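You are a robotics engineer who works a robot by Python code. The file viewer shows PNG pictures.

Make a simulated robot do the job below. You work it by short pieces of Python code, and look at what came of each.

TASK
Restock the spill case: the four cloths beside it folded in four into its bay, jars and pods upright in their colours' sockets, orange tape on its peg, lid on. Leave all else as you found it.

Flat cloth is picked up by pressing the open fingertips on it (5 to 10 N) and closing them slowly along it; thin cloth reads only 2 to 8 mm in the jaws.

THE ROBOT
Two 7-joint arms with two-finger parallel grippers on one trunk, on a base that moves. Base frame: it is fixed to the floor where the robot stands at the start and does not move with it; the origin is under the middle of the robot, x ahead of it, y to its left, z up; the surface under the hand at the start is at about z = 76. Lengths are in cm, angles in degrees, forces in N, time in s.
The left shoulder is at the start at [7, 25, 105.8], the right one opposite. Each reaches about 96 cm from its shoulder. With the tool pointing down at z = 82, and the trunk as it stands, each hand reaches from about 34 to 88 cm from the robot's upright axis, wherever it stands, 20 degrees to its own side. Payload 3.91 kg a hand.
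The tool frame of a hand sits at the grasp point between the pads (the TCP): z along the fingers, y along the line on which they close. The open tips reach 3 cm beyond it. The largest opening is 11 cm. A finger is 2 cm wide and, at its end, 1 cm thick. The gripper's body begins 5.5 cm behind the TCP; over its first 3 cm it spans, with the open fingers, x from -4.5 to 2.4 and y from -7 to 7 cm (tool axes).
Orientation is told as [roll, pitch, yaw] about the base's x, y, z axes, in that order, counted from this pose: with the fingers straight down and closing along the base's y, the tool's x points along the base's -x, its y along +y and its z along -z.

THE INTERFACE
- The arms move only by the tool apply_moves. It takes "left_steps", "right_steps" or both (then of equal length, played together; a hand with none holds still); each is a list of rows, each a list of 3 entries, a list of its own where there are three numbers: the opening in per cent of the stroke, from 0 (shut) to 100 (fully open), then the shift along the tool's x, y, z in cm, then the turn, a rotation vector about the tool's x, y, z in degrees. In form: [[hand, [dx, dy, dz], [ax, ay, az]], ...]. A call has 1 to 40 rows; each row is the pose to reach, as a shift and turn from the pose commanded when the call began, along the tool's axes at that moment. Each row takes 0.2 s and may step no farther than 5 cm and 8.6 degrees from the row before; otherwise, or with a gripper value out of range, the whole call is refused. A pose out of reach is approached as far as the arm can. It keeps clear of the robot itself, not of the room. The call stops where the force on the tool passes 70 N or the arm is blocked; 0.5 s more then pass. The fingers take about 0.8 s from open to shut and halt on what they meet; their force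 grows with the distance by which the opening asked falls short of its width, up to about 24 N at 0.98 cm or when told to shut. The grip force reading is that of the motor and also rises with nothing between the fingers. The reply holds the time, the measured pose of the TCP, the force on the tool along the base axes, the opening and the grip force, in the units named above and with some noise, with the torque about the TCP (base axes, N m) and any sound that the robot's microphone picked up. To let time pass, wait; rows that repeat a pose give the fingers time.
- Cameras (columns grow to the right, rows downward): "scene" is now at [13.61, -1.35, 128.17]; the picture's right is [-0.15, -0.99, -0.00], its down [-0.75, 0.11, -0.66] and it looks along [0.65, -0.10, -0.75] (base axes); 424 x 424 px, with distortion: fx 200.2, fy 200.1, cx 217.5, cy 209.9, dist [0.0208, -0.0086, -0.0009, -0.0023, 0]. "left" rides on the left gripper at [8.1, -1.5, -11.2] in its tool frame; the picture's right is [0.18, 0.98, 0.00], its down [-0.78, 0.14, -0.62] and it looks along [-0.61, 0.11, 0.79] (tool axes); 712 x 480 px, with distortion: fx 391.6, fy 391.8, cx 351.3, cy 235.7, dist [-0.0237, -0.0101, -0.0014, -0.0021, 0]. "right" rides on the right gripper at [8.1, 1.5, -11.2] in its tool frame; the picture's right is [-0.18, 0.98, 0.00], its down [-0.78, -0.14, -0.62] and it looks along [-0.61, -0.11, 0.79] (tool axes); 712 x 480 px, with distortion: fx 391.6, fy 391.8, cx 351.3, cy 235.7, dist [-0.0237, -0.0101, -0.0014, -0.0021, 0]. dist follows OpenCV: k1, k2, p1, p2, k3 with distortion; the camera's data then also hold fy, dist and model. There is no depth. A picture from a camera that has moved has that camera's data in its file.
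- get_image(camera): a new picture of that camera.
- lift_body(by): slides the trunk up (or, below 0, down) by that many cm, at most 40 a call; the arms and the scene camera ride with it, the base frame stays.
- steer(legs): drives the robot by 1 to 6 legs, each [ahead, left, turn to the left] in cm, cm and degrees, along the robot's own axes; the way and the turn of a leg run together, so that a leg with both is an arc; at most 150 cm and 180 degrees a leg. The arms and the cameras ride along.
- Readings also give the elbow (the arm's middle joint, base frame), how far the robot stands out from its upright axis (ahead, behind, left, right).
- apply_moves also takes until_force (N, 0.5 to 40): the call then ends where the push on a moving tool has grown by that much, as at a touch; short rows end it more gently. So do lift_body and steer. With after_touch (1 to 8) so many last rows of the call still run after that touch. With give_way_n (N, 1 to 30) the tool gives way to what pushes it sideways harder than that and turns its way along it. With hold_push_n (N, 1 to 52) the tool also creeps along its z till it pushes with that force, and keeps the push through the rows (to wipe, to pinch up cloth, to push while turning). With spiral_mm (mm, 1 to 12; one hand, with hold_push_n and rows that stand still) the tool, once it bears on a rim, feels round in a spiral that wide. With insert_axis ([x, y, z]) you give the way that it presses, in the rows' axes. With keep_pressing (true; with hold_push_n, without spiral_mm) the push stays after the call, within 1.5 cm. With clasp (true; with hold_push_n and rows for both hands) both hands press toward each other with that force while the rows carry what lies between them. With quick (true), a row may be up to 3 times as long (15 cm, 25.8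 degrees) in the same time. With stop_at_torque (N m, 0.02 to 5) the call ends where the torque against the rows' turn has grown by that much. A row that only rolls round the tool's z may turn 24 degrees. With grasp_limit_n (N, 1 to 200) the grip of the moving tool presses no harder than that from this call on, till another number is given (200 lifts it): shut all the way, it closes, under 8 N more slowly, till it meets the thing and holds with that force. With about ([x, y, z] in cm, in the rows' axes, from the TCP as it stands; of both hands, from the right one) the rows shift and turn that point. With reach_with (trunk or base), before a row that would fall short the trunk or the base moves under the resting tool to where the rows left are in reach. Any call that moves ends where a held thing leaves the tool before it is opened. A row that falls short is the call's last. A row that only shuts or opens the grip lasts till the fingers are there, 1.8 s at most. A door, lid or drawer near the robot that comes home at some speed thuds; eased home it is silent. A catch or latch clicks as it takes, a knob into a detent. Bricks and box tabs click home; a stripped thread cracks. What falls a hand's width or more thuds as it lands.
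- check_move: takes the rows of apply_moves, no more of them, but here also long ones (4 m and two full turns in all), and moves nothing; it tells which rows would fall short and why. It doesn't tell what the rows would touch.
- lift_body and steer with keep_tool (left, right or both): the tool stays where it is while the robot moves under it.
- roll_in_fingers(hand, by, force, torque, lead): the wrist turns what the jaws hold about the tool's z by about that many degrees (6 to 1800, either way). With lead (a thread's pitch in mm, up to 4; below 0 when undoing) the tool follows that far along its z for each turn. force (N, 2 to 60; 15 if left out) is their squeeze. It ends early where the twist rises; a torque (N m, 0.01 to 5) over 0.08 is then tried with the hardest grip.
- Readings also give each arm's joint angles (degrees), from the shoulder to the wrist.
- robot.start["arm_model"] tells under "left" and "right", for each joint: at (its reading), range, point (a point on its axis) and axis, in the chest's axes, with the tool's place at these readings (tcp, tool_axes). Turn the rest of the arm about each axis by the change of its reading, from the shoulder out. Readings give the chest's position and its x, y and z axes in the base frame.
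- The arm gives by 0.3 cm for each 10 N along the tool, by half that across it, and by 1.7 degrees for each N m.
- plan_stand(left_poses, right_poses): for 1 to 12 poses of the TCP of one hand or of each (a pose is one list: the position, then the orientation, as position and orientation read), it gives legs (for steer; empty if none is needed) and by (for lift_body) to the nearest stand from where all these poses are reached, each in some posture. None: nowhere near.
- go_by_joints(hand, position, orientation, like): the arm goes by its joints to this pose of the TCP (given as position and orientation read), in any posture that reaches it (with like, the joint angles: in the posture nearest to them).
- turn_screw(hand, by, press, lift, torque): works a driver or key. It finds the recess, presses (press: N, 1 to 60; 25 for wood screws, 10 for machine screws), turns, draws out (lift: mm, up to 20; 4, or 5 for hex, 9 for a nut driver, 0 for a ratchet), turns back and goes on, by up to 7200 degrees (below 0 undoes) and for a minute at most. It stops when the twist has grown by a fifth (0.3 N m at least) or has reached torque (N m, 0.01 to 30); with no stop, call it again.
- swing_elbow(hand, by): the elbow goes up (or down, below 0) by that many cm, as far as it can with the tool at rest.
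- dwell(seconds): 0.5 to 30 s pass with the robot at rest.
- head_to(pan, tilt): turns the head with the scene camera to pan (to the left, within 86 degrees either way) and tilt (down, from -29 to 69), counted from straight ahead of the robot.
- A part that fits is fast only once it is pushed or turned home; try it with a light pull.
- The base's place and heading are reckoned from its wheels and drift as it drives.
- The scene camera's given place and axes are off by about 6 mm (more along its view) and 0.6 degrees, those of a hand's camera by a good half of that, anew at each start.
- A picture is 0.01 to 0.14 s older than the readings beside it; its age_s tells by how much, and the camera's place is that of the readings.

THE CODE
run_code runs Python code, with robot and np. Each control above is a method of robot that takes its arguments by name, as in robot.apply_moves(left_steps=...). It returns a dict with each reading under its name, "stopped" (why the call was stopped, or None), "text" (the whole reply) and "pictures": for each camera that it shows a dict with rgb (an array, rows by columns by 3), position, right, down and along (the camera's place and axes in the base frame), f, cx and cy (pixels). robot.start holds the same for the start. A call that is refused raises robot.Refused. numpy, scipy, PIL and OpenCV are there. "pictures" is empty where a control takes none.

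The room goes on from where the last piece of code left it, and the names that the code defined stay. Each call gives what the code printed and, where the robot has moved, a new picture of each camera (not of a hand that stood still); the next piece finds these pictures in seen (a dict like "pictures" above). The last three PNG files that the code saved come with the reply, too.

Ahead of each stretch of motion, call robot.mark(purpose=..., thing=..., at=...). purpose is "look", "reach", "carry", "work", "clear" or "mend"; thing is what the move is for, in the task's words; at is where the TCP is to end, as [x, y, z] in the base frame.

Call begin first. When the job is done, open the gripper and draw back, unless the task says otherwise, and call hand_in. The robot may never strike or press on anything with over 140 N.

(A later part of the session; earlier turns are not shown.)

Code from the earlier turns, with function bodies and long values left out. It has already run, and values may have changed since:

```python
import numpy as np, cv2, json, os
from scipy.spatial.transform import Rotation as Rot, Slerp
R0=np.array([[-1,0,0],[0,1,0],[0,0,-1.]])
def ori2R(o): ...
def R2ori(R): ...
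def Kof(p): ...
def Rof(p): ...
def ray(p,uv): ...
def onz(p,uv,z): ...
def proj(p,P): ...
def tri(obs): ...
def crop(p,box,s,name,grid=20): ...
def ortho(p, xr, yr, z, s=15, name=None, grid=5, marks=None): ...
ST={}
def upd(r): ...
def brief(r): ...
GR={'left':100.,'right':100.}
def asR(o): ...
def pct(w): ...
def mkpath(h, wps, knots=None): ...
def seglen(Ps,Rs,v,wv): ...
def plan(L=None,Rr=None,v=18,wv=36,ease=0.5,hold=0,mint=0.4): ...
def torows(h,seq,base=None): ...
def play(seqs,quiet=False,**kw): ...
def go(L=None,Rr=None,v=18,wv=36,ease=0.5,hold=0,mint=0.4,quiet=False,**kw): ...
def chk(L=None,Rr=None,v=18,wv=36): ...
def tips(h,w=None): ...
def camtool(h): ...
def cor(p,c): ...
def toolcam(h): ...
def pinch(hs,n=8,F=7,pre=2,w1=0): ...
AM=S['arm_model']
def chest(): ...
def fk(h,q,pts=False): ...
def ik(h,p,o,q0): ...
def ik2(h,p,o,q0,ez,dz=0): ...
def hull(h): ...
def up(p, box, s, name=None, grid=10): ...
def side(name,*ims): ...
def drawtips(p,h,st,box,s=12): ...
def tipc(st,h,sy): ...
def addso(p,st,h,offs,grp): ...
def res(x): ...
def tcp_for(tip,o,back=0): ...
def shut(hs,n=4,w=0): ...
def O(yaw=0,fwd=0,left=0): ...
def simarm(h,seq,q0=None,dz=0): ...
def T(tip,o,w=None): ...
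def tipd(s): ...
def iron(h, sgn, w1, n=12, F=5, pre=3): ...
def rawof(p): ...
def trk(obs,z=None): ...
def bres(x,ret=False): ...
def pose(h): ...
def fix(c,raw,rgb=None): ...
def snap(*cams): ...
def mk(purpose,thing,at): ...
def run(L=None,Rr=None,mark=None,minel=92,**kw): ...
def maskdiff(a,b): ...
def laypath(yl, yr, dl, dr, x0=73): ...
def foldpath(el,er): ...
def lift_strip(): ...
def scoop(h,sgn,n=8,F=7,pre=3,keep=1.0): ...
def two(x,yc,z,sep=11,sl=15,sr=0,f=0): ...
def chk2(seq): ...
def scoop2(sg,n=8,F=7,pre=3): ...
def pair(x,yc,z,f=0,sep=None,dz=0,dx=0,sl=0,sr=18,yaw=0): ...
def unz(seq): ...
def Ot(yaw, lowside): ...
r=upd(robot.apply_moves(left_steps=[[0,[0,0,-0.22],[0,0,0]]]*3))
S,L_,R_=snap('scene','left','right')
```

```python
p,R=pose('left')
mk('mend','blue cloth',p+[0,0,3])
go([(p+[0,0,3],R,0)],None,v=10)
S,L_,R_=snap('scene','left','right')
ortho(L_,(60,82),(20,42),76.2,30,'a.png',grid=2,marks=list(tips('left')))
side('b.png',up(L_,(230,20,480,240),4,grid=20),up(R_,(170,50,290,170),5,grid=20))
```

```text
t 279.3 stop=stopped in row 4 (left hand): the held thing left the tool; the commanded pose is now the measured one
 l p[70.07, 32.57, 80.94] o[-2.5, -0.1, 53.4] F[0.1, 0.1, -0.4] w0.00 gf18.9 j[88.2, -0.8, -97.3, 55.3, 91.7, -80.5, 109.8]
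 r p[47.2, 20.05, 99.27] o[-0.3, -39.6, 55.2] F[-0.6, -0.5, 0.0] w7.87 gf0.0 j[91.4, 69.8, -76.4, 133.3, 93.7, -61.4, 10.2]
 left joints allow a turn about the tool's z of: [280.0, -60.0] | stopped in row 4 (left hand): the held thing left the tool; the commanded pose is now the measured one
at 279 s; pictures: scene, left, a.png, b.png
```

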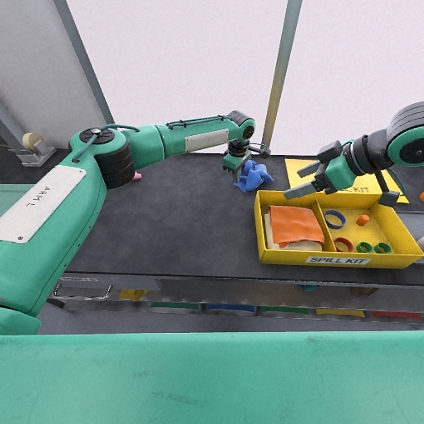

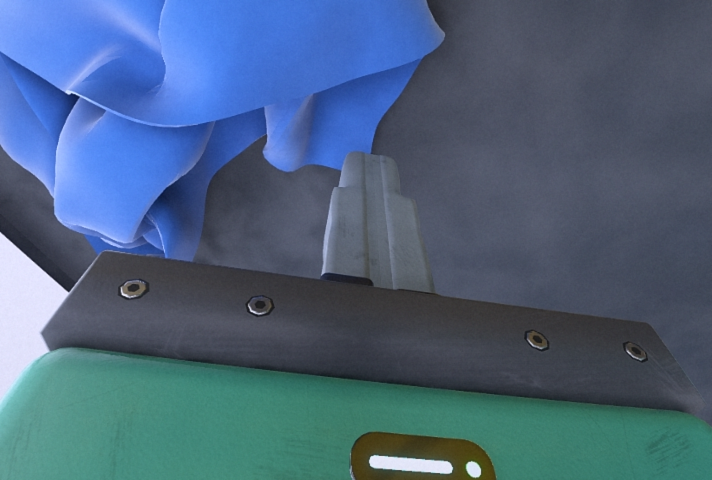

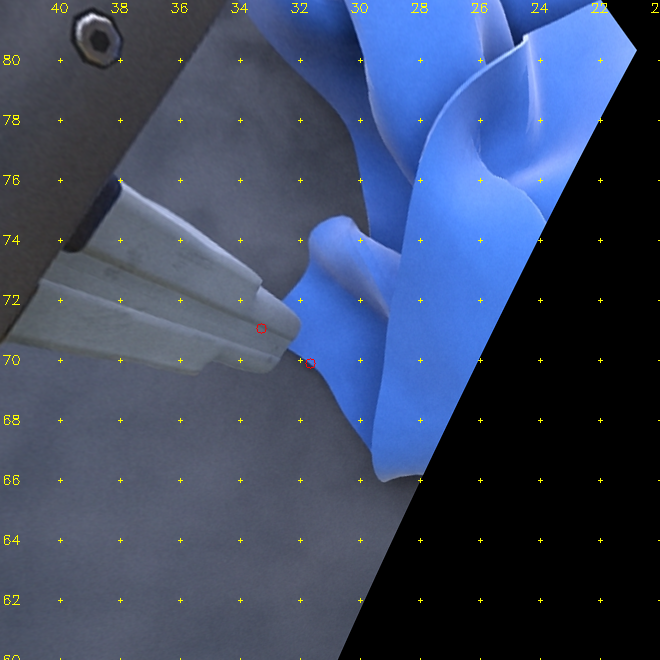

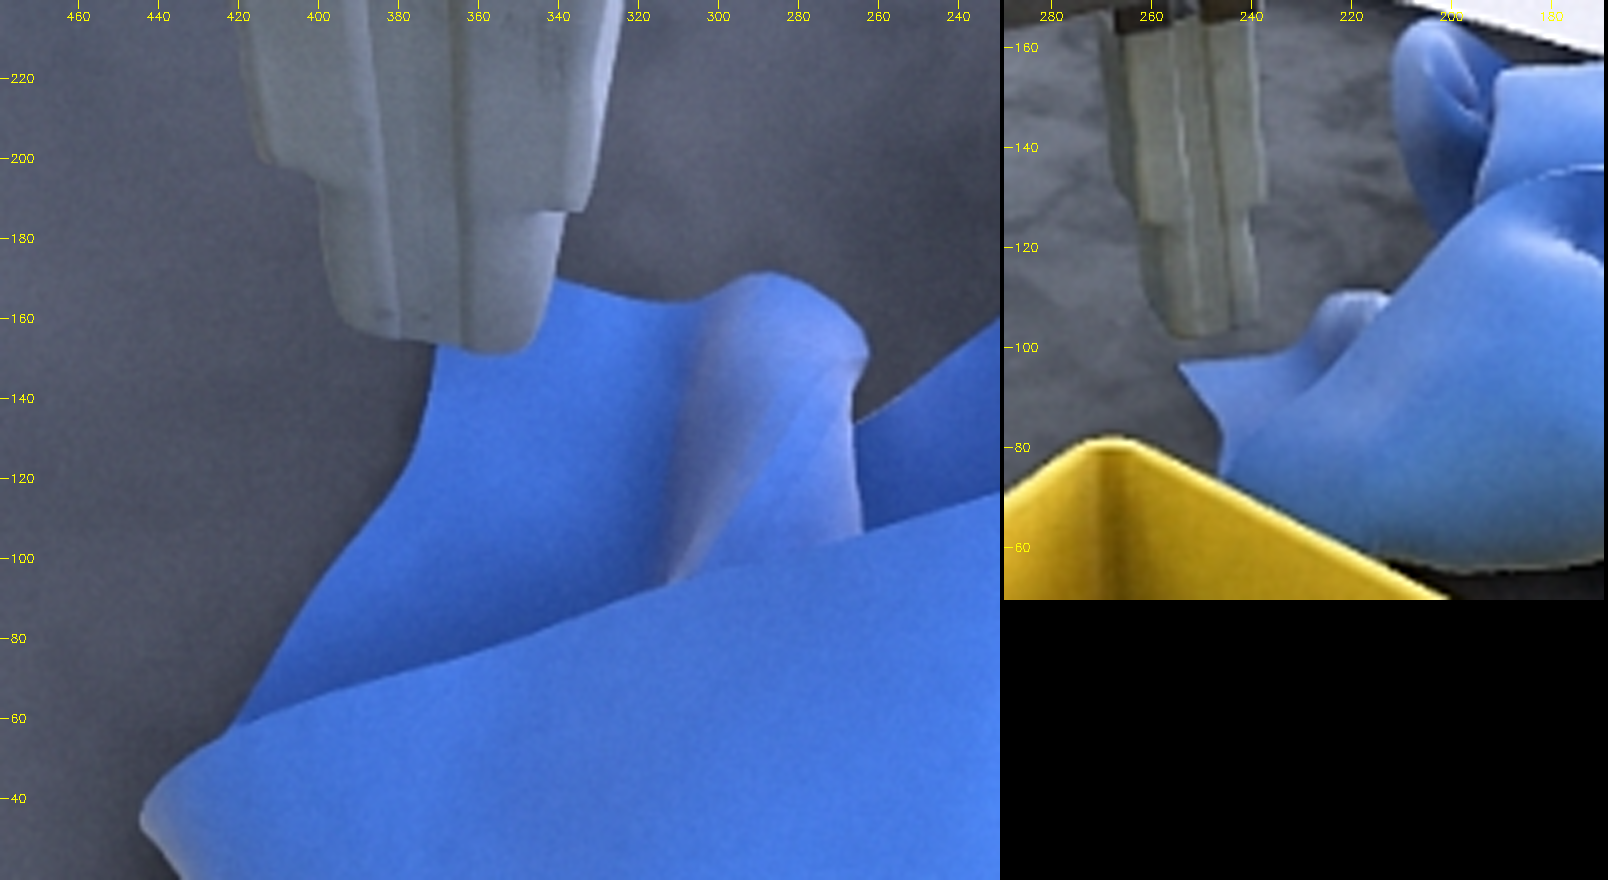

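```python
for z in (76.2,76.6,77):
    print(z,onz(R_,(254.5,96.5),z))
print(onz(L_,[(370,152),(375,125),(395,95),(420,60),(341,170),(310,165),(290,172)],76.25))
ortho(R_,(62,80),(24,42),76.25,35,'a.png',grid=2,marks=list(tips('left')))
```

```text
76.2 [70.99 33.38 76.2 ]
76.6 [70.49 33.02 76.6 ]
77 [69.99 32.67 77.  ]
[[70.38 32.35 76.25]
 [69.68 31.32 76.25]
 [68.44 30.52 76.25]
 [67.07 29.7  76.25]
 [71.95 32.61 76.25]
 [73.11 31.79 76.25]
 [74.13 31.72 76.25]]
at 279 s; pictures: a.png
```

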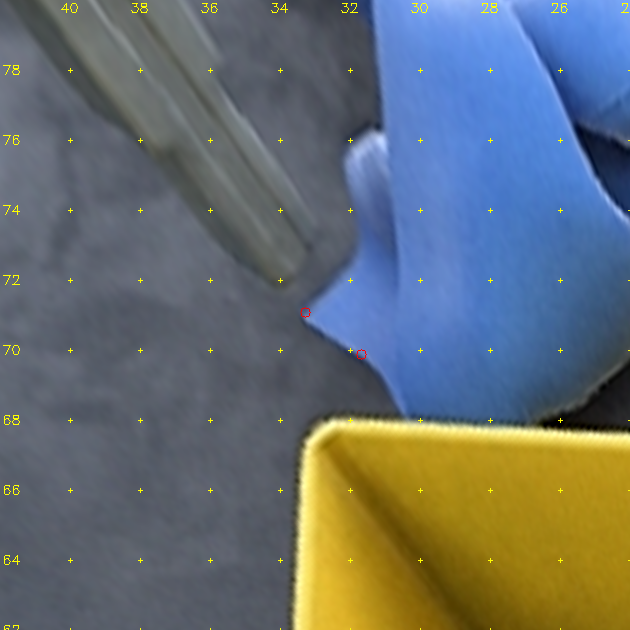

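```python
C=np.array([71.0,33.35]);yaw=22;o=Ot(yaw,1);yt=o[:2,1]/np.linalg.norm(o[:2,1]);xt=o[:2,0]
w=3.5
c=C-2.3*yt+0.55*xt+w/2*yt
print(c,o.round(2))
run([T([c[0],c[1],78.4],o,w),T([c[0],c[1],76.6],o,w)],None,mark=('mend','blue cloth',tcp_for([c[0],c[1],76.6],o)),v=5)
S,L_,R_=snap('scene','left','right')
ortho(L_,(62,80),(24,42),76.25,35,'a.png',grid=2,marks=list(tips('left')))
side('b.png',up(L_,(230,20,480,240),4,grid=20),up(R_,(170,50,290,170),5,grid=20))
```

```text
[70.7  32.63] [[-0.93 -0.37  0.01]
 [-0.37  0.93 -0.03]
 [ 0.   -0.03 -1.  ]]
rows 8 every row is in reach
left end q [ 86.  -2. -97.  50.  92. -80.  75.] min elbow z 103.4
t 281.5 stop=None
 l p[70.41, 32.71, 79.44] o[-2.1, 0.3, 22.2] F[-0.2, -0.1, -0.4] w3.49 gf0.1 j[86.7, -1.3, -96.7, 52.9, 91.9, -80.6, 76.7]
 r p[47.21, 20.06, 99.26] o[-0.3, -39.6, 55.2] F[-0.7, -0.3, 0.0] w7.87 gf0.1 j[91.7, 69.8, -76.2, 133.2, 94.0, -61.7, 10.2]
 left joints allow a turn about the tool's z of: [240.0, -90.0]
at 281 s; pictures: scene, left, a.png, b.png
```

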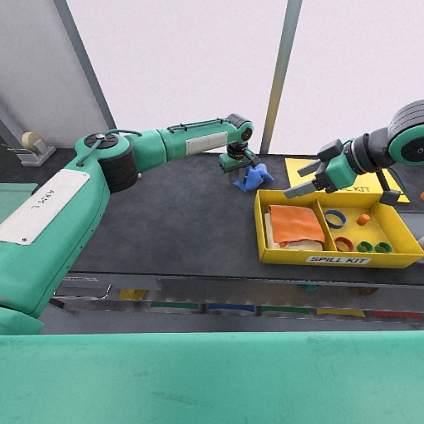

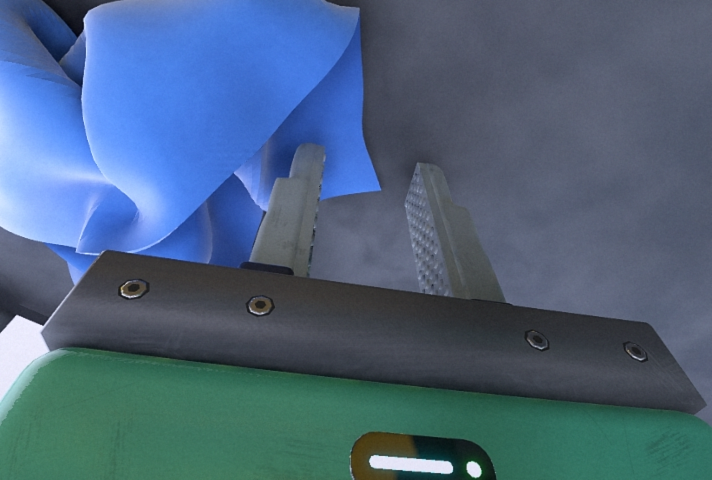

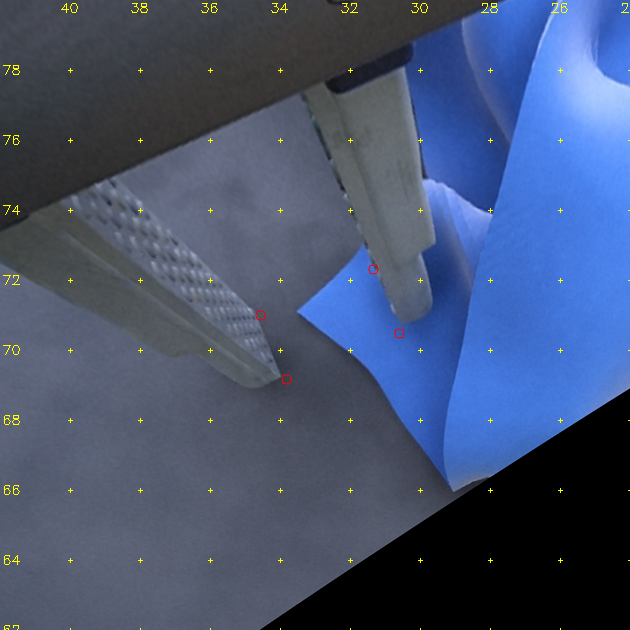

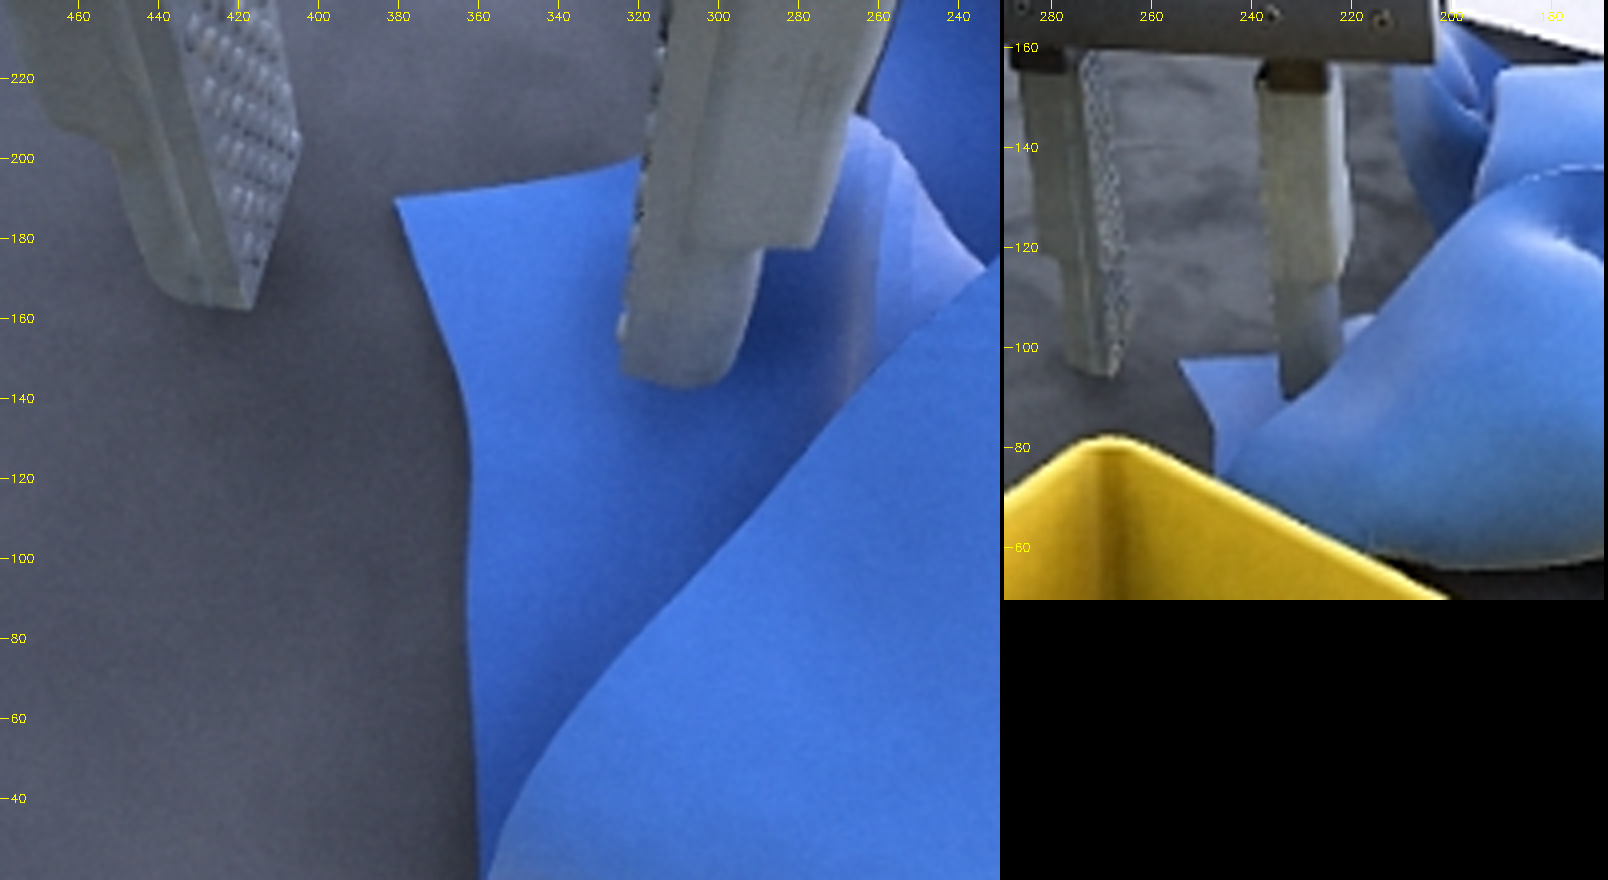

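```python
mk('mend','blue cloth',pose('left')[0]+[0.5,-1.2,-0.6])
r=scoop('left',-1)
S,L_,R_=snap('scene','left','right');print(ST['left_grip_width'],ST['left_grip_force'])
side('b.png',up(L_,(230,20,480,240),4,grid=20),up(R_,(170,50,290,170),5,grid=20))
```

```text
t 289.6 stop=None
 l p[70.72, 31.75, 78.85] o[-2.5, 0.0, 21.9] F[2.3, -4.2, 6.7] w0.19 gf10.6 j[85.8, -2.9, -96.1, 50.4, 91.0, -80.2, 75.7]
 r p[47.19, 20.02, 99.27] o[-0.3, -39.6, 55.2] F[-0.5, -0.1, 0.0] w7.87 gf0.1 j[91.7, 69.7, -76.2, 133.2, 94.0, -61.7, 10.3]
 left joints allow a turn about the tool's z of: [240.0, -90.0]
0.19 10.6
at 290 s; pictures: scene, left, b.png
```

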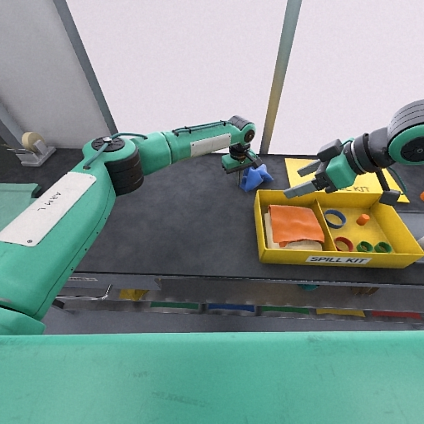

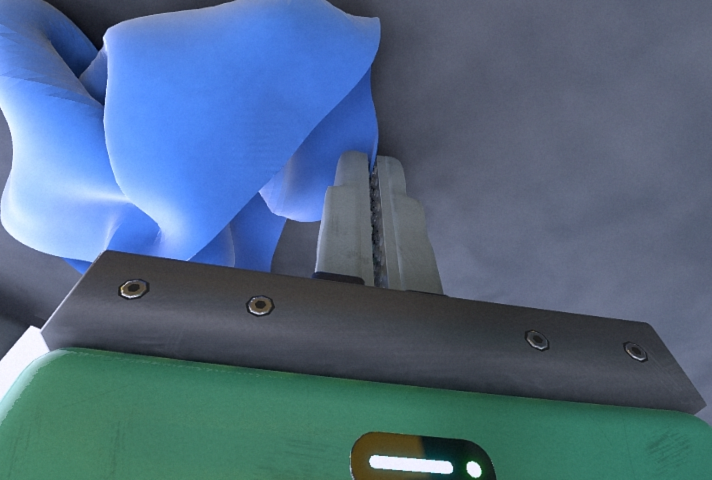

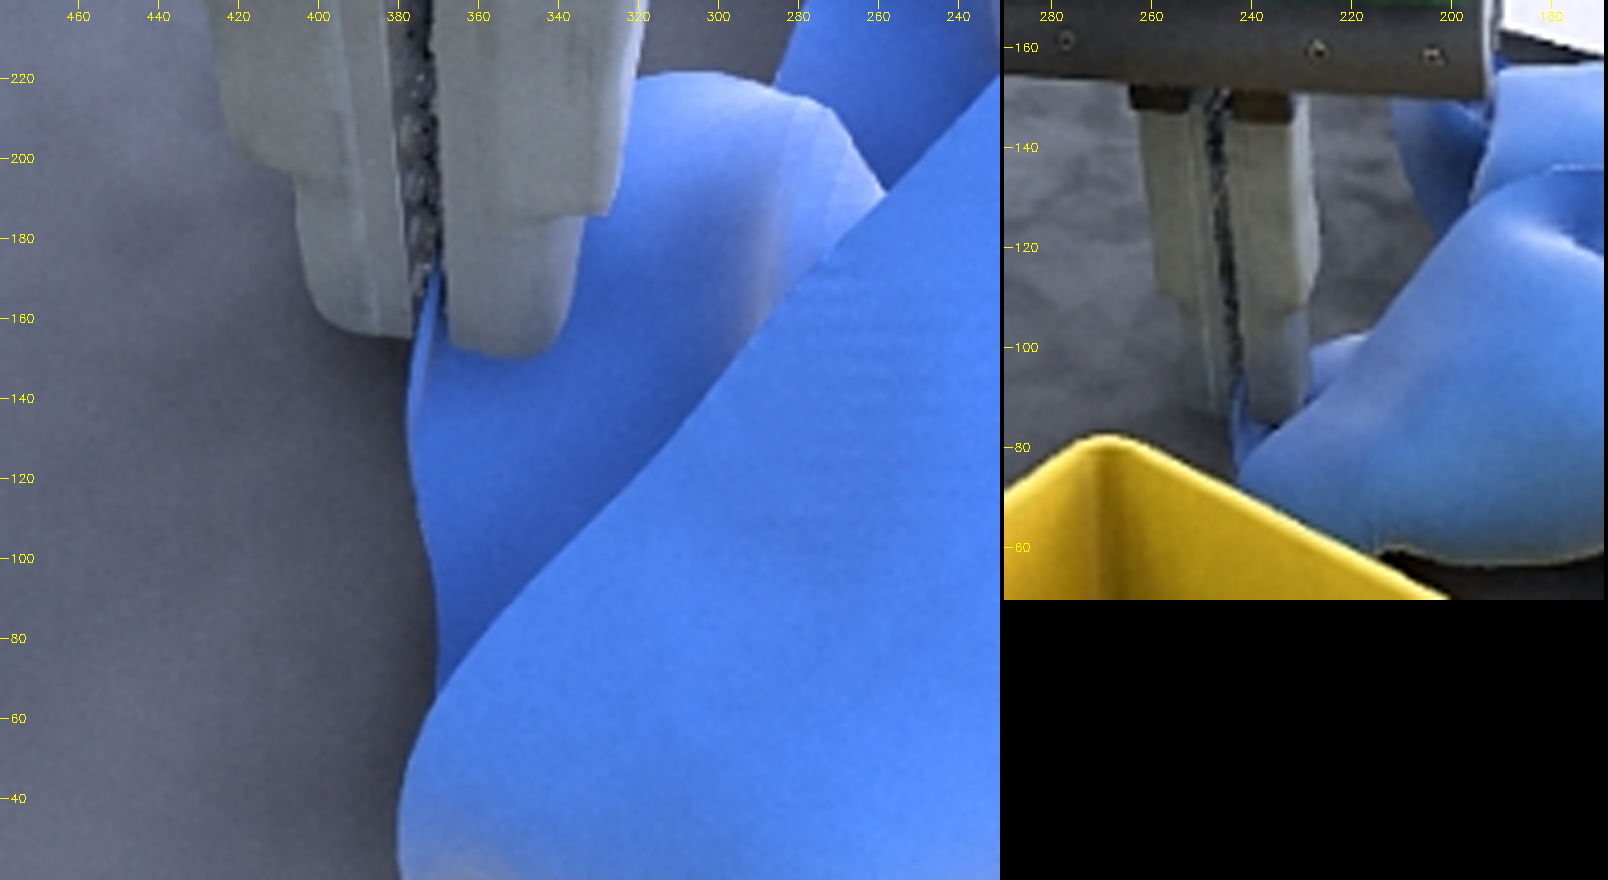

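```python
print(ST['trunk travel left (down, up)'],AM['left']['range'],ST['left_joint angles'],ST['chest position'])
def test(h,W,q0=None,dz=0):
    Ps,Rs,Gs=mkpath(h,W)
    s=plan(**({'L':W} if h=='left' else {'Rr':W}))[h]
    o=simarm(h,s,q0,dz)
    print(h,'maxerr %.2f'%max(x[2] for x in o),'min elbow %.1f'%min(x[1][2] for x in o),'end q',o[-1][0].round(),'q6 min',min(x[0][5] for x in o).round())
    return o
for f in (10,20,30,40):
    for tip in ([66,50,119.5],[72,55,107],[72,55,100]):
        print(f,tip,end=' ');test('left',[T([70,36,90],O(15,5),0),T(tip,O(0,f),0)])
```

```text
[-49.7, 44.3] [[-66.0, 170.0], [-23.0, 147.0], [-147.0, 147.0], [2.0, 144.0], [-164.0, 164.0], [-115.0, 115.0], [-172.0, 172.0]] [85.8, -2.9, -96.1, 50.4, 91.0, -80.2, 75.7] [0.35, 40.26, 105.87]
10 [66, 50, 119.5] left maxerr 0.00 min elbow 103.1 end q [ 119.   18.  -83.   65.  102. -109.   50.] q6 min -109.0
10 [72, 55, 107] left maxerr 0.00 min elbow 103.1 end q [109.  24. -88.  68.  96. -98.  45.] q6 min -98.0
10 [72, 55, 100] left maxerr 0.00 min elbow 103.1 end q [105.  26. -90.  74.  93. -93.  48.] q6 min -93.0
20 [66, 50, 119.5] left maxerr 0.00 min elbow 103.1 end q [ 120.   22.  -84.   75.   96. -102.   54.] q6 min -102.0
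20 [72, 55, 107] left maxerr 0.00 min elbow 103.1 end q [110.  28. -89.  78.  90. -91.  50.] q6 min -91.0
20 [72, 55, 100] left maxerr 0.00 min elbow 103.1 end q [106.  30. -92.  83.  87. -86.  54.] q6 min -89.0
30 [66, 50, 119.5] left maxerr 0.00 min elbow 103.1 end q [121.  25. -85.  84.  90. -96.  59.] q6 min -96.0
30 [72, 55, 107] left maxerr 0.00 min elbow 103.1 end q [111.  32. -91.  87.  83. -84.  56.] q6 min -89.0
30 [72, 55, 100] left maxerr 0.00 min elbow 103.1 end q [107.  33. -94.  92.  78. -79.  60.] q6 min -88.0
40 [66, 50, 119.5] left maxerr 0.00 min elbow 103.1 end q [122.  28. -87.  92.  83. -90.  64.] q6 min -90.0
40 [72, 55, 107] left maxerr 0.00 min elbow 103.1 end q [112.  35. -94.  95.  74. -78.  63.] q6 min -88.0
40 [72, 55, 100] left maxerr 0.00 min elbow 103.1 end q [108.  36. -97.  99.  68. -73.  68.] q6 min -88.0
at 290 s; pictures: none, as the robot has not moved
```

```python
W=[T([70.9,32.2,80],O(22,0),0),T([69.5,36,93],O(14,4),0),T([66,43,109],O(5,10),0),T([63.5,46,119.5],O(0,15),0)]
run(W,None,mark=('work','blue cloth',W[-1][0]),v=16,ease=0.9)
r=upd(robot.dwell(seconds=1.5))
S,L_,R_=snap('scene','left','right');print(ST['left_grip_width'],ST['left_grip_force'])
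side('a.png',crop(S,(150,30,290,230),4,None,20),up(R_,(100,0,600,480),1.6,grid=40))
```

```text
rows 16 every row is in reach
left end q [ 120.   17.  -82.   72.  100. -106.   58.] min elbow z 103.0
t 294.6 stop=None
 l p[62.48, 46.02, 122.02] o[0.4, -14.5, 0.0] F[0.0, -0.3, -0.7] w0.19 gf10.4 j[122.0, 18.0, -85.9, 74.2, 103.3, -103.7, 58.8]
 r p[47.21, 20.06, 99.26] o[-0.3, -39.6, 55.2] F[-0.5, -0.4, 0.1] w7.87 gf0.0 j[91.3, 69.9, -76.4, 133.3, 93.7, -61.3, 10.1]
 left joints allow a turn about the tool's z of: [230.0, -130.0]
0.19 10.7
at 296 s; pictures: scene, left, a.png
```

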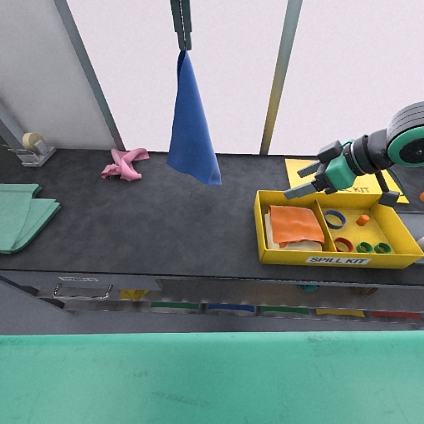

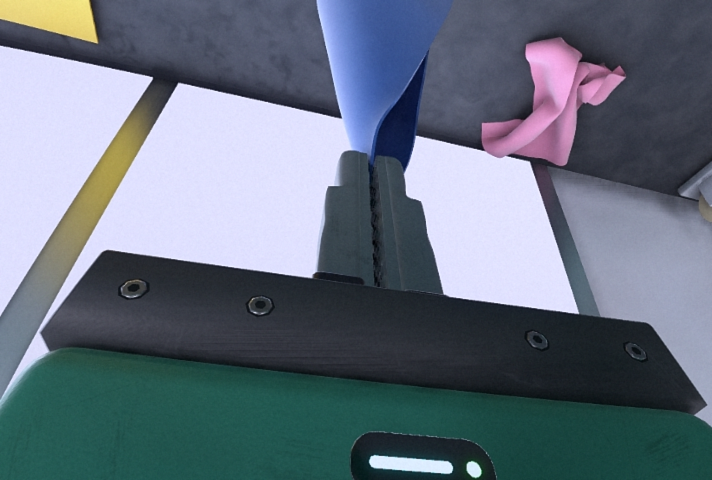

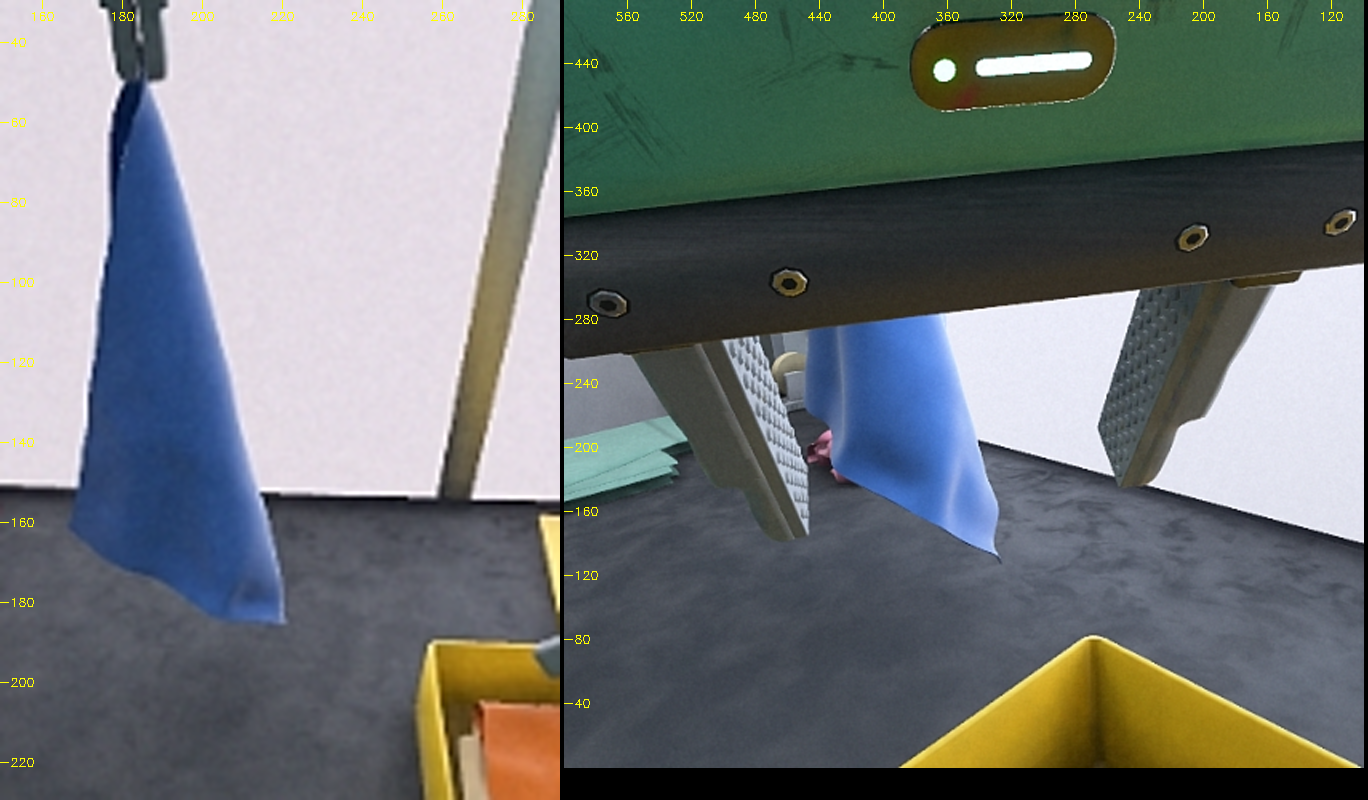

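```python
import time
S0,R0_=S,R_
time.sleep(2)
S,L_,R_=snap('scene','left','right');print(ST['t'])
print(tri([(S0,(166.5,161)),(R0_,(448,222))]),tri([(S0,(220.5,185)),(R0_,(327,129))]))
side('a.png',crop(S,(150,100,240,200),8,None,10),up(R_,(300,110,480,290),4.5,grid=20))
```

```text
296.1
(array([61.56, 54.67, 91.93]), [1.3156605083241, 1.3156605083240926]) (array([64.8 , 38.34, 81.23]), [0.16059607282773733, 0.16059607282775812])
at 299 s; pictures: a.png
```

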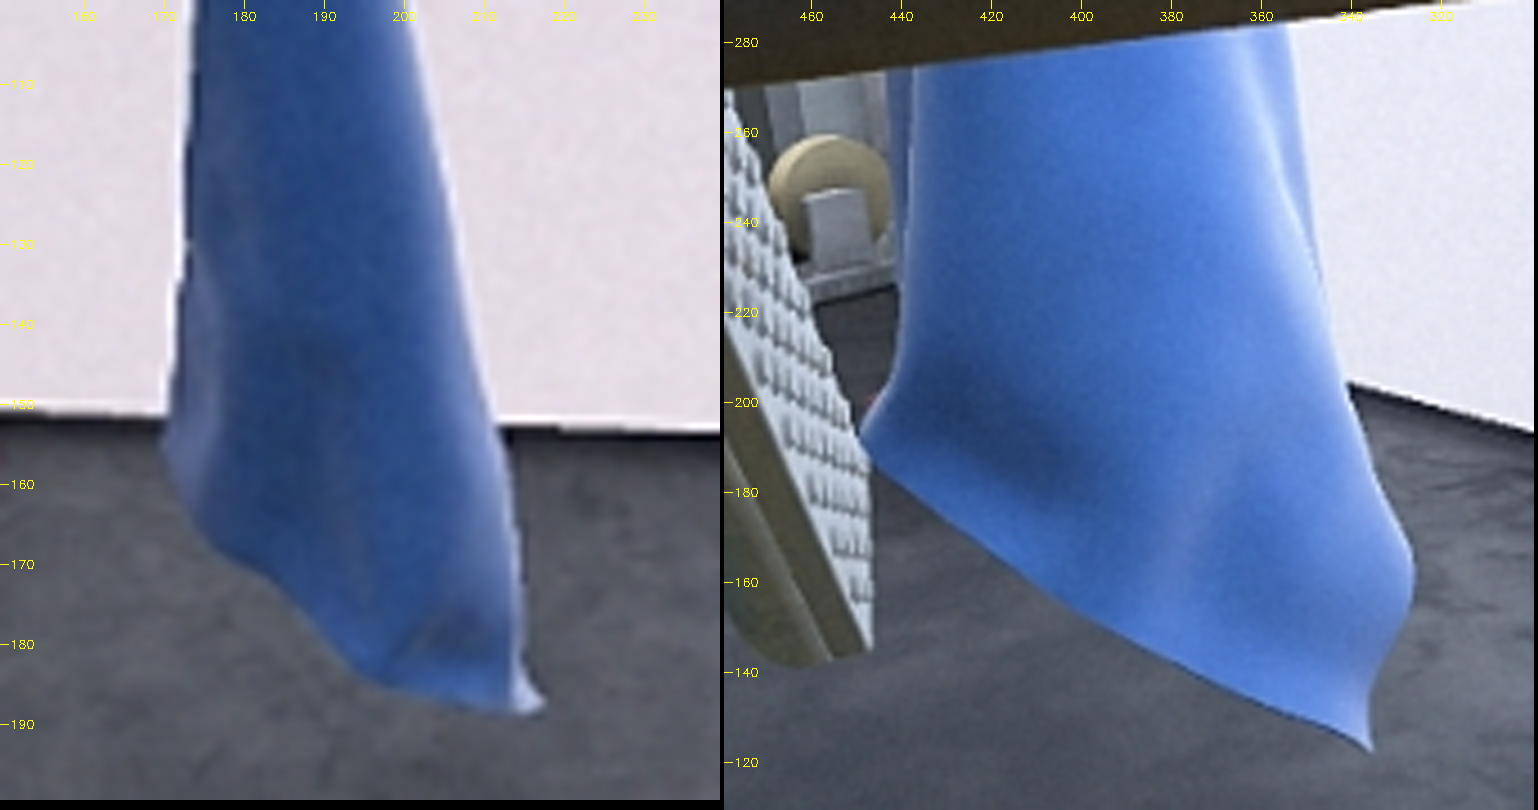

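```python
S,L_,R_=snap('scene','left','right');print(ST['t'])
side('a.png',crop(S,(150,40,240,200),5,None,10),up(R_,(300,110,480,290),4.5,grid=20))
up(L_,(280,0,480,200),4,'b.png',20);
```

```text
296.1
at 299 s; pictures: a.png, b.png
```

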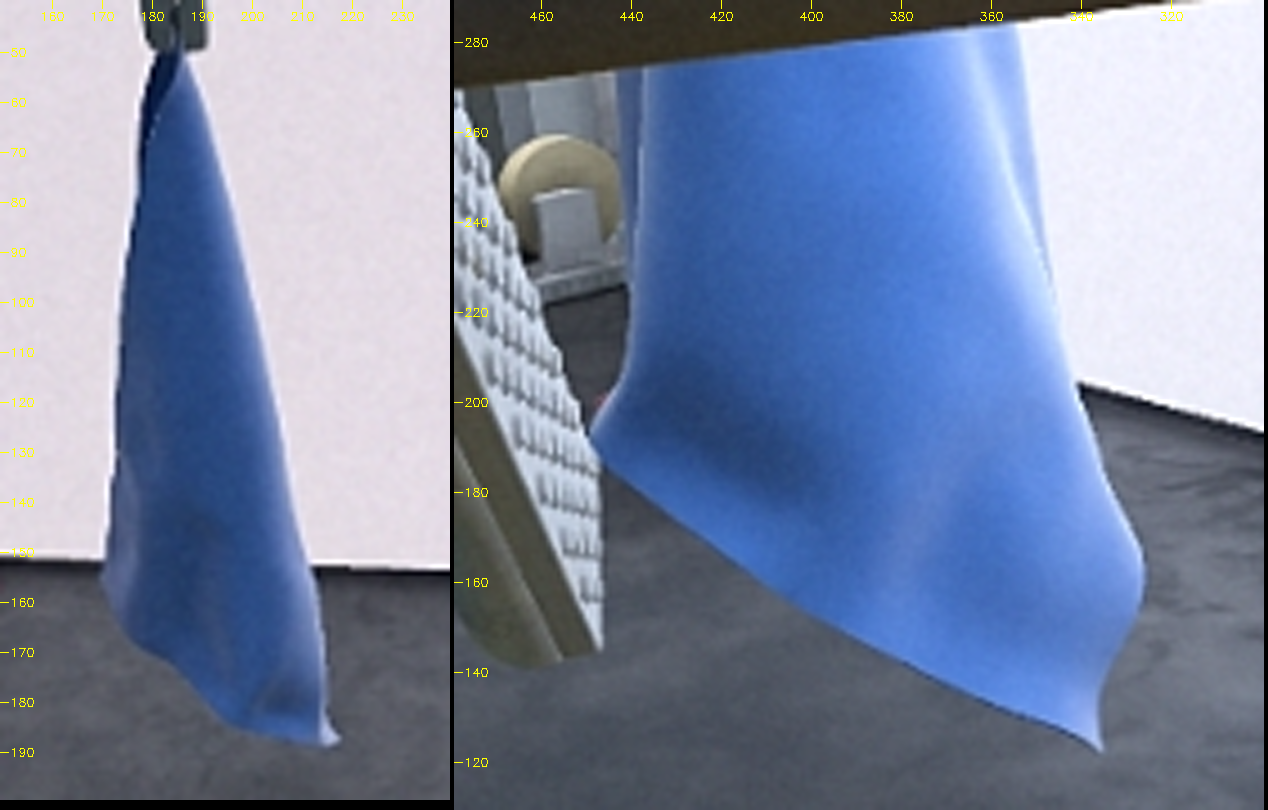

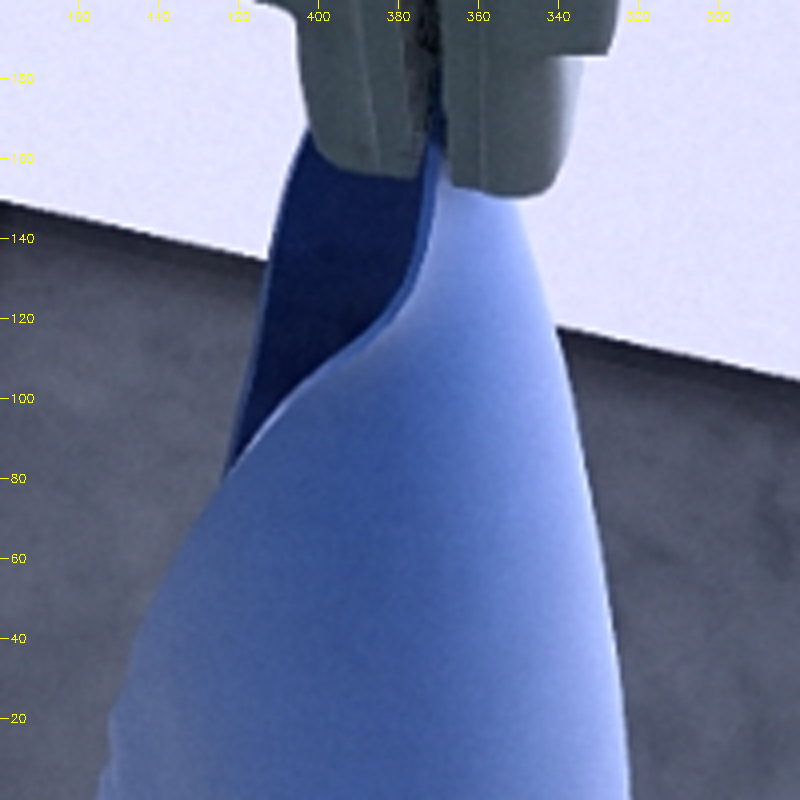

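```python
A=tips('left').mean(0);print(A)
print(tri([(S,(217.5,187.5)),(R_,(335,123))]))
for uv in [(196,184),(183,172),(177,168),(174,164),(169.5,155)]:
    best=min(((tri([(S,uv),(R_,(335+114*t,123+68*t))])[1][0],t) for t in np.linspace(0,1,41)))
    t=best[1];X=tri([(S,uv),(R_,(335+114*t,123+68*t))])[0];print(uv,round(best[0],2),t,X,np.linalg.norm(X-A))
d=ray(S,(169.5,155))[0];o=np.array(S['position'])
for s in range(56,70,2):
    X=o+d*s;print(s,X,np.linalg.norm(X-A).round(1),proj(R_,X))
```

```text
[ 63.52  45.99 119.29]
(array([64.49, 39.4 , 80.3 ]), [0.13742127979716998, 0.1374212797971672])
(196, 184) 0.0 0.875 [57.06 45.9  88.63] 31.336486420595346
(183, 172) 1.59 1.0 [58.48 49.71 89.94] 30.015582326263605
(177, 168) 2.15 1.0 [59.71 51.59 89.73] 30.324945396385594
(174, 164) 2.72 1.0 [60.44 52.48 89.92] 30.24090669168058
(169.5, 155) 4.02 1.0 [61.56 53.6  90.7 ] 29.647464422535027
56 [57.88 52.11 98.12] 22.7 [468.84 273.29]
58 [59.49 52.53 97.01] 23.6 [456.38 266.46]
60 [61.1  52.95 95.91] 24.5 [444.73 260.07]
62 [62.71 53.38 94.8 ] 25.6 [433.8  254.09]
64 [64.32 53.8  93.69] 26.8 [423.54 248.47]
66 [65.93 54.22 92.58] 28.1 [413.89 243.18]
68 [67.54 54.65 91.48] 29.4 [404.8 238.2]
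at 299 s; pictures: none, as the robot has not moved
```

```python
oR=Rot.from_euler('xyz',[0,-62,8],degrees=True).as_matrix()@R0
WL=[T([64.5,45,119.5],O(60,10,-8),0),T([65,44,119.5],O(118,5,-15),0)]
WR=[([44,25,100],[0,-50,35],6.5),([42,33,100],[0,-60,10],5)]
test('left',WL);test('right',WR)
run(WL,WR,mark=('reach','blue cloth',WR[-1][0]),v=16,wv=34,ease=0.9)
time.sleep(3)
```

```text
left maxerr 0.00 min elbow 126.6 end q [122.  17. -91.  63. 120. -96. 169.] q6 min -104.0
right maxerr 3.72 min elbow 106.9 end q [  95.   28.  -85.  144.   42. -106.   98.] q6 min -106.0
rows 20 right hand would fall short: row 9, 10, 11, 12, 13, 14, 15, 16, 17, 18, 19, 20 (row 9: joint 4 at its end (1 is at the shoulder); short by 0.7 cm and 2.0 degrees; the last pose is in reach with the trunk moved by -10.0 cm; with reach_with the robot looks for a place from which the rows are in reach)
left end q [122.  17. -91.  63. 120. -96. 169.] min elbow z 126.6
right end q [  95.   28.  -84.  144.   42. -106.   98.] min elbow z 106.9
NOT RUN
at 299 s; pictures: scene
```

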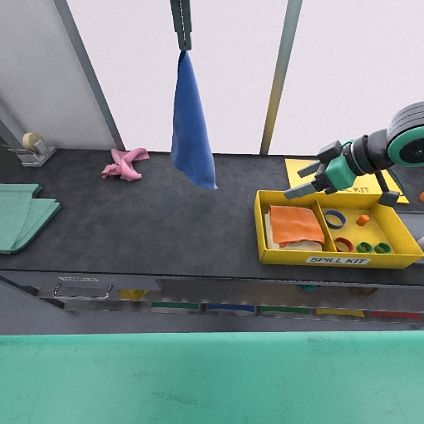

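```python
time.sleep(2)
S,L_,R_=snap('scene','left','right')
side('a.png',crop(S,(150,40,250,200),5,None,10),up(R_,(200,0,560,300),2.6,grid=20))
```

```text
at 299 s; pictures: a.png
```

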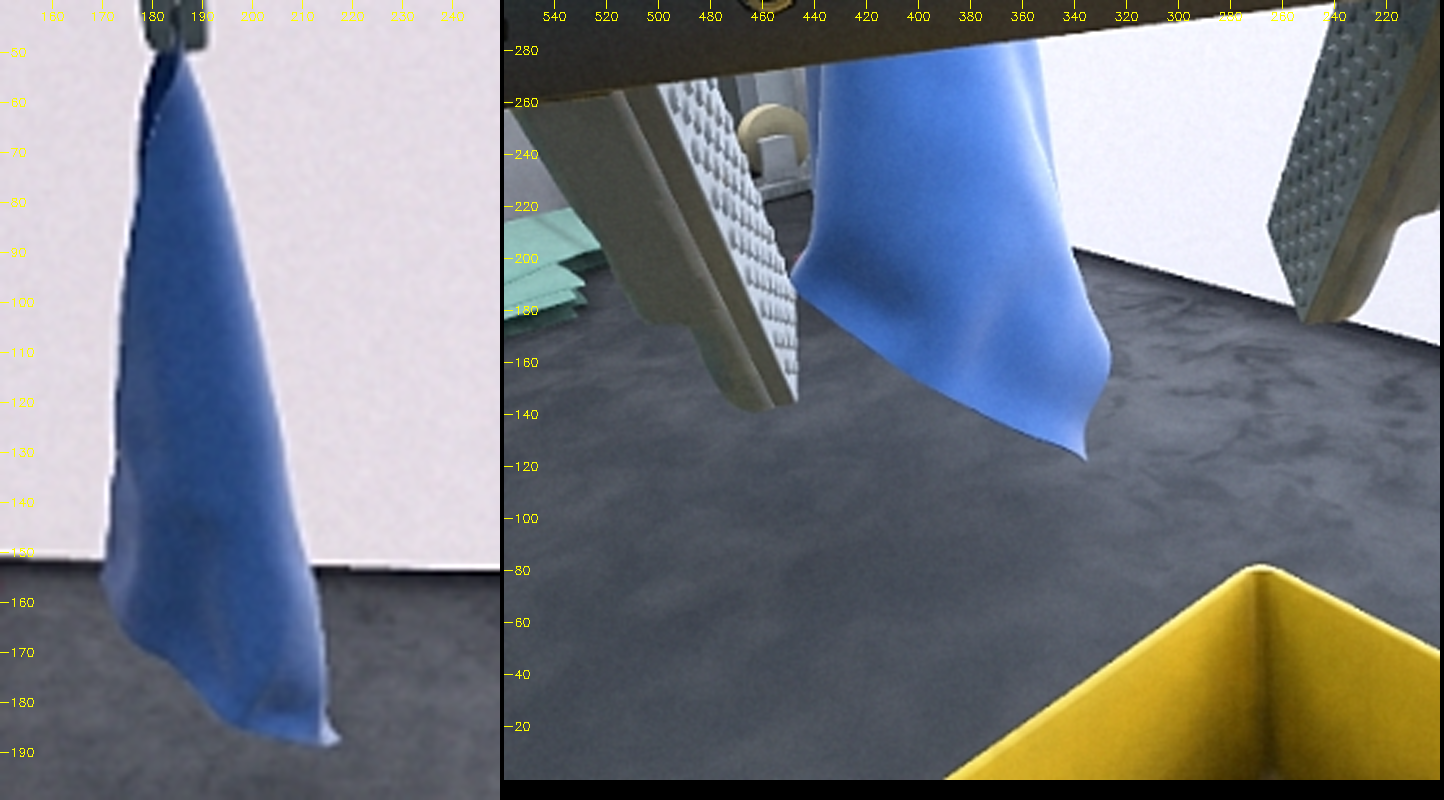

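```python
WL=[T([68,46,119.5],O(60,10,-8),0),T([72,46,119.5],O(118,7,-15),0)]
WR=[([48,26,99.5],[0,-50,35],6.5),([49,35,99],[0,-58,12],5)]
test('left',WL);test('right',WR)
run(WL,WR,mark=('reach','blue cloth',WR[-1][0]),v=16,wv=34,ease=0.9)
time.sleep(3)
S,L_,R_=snap('scene','left','right')
side('a.png',crop(S,(150,40,250,200),5,None,10),up(R_,(200,0,560,300),2.6,grid=20))
```

```text
left maxerr 0.00 min elbow 125.5 end q [119.  11. -91.  46. 116. -98. 157.] q6 min -104.0
right maxerr 0.00 min elbow 106.4 end q [ 90.  32. -84. 139.  36. -96.  89.] q6 min -96.0
rows 20 every row is in reach
left end q [119.  11. -91.  46. 116. -98. 157.] min elbow z 125.5
right end q [ 89.  32. -83. 139.  36. -96.  88.] min elbow z 106.0
t 303.6 stop=None
 l p[71.33, 46.86, 122.24] o[0.5, 16.5, 117.1] F[-0.4, 0.3, -0.5] w0.19 gf10.4 j[119.6, 12.8, -90.5, 48.9, 115.6, -97.8, 159.0]
 r p[49.14, 35.09, 99.32] o[-0.1, -57.8, 12.4] F[0.1, -0.3, -0.3] w4.99 gf0.0 j[90.2, 31.8, -83.1, 138.8, 37.2, -96.4, 88.5]
 left joints allow a turn about the tool's z of: [330.0, -10.0] | right joints allow a turn about the tool's z of: [130.0, -330.0]
at 305 s; pictures: scene, right, left, a.png
```

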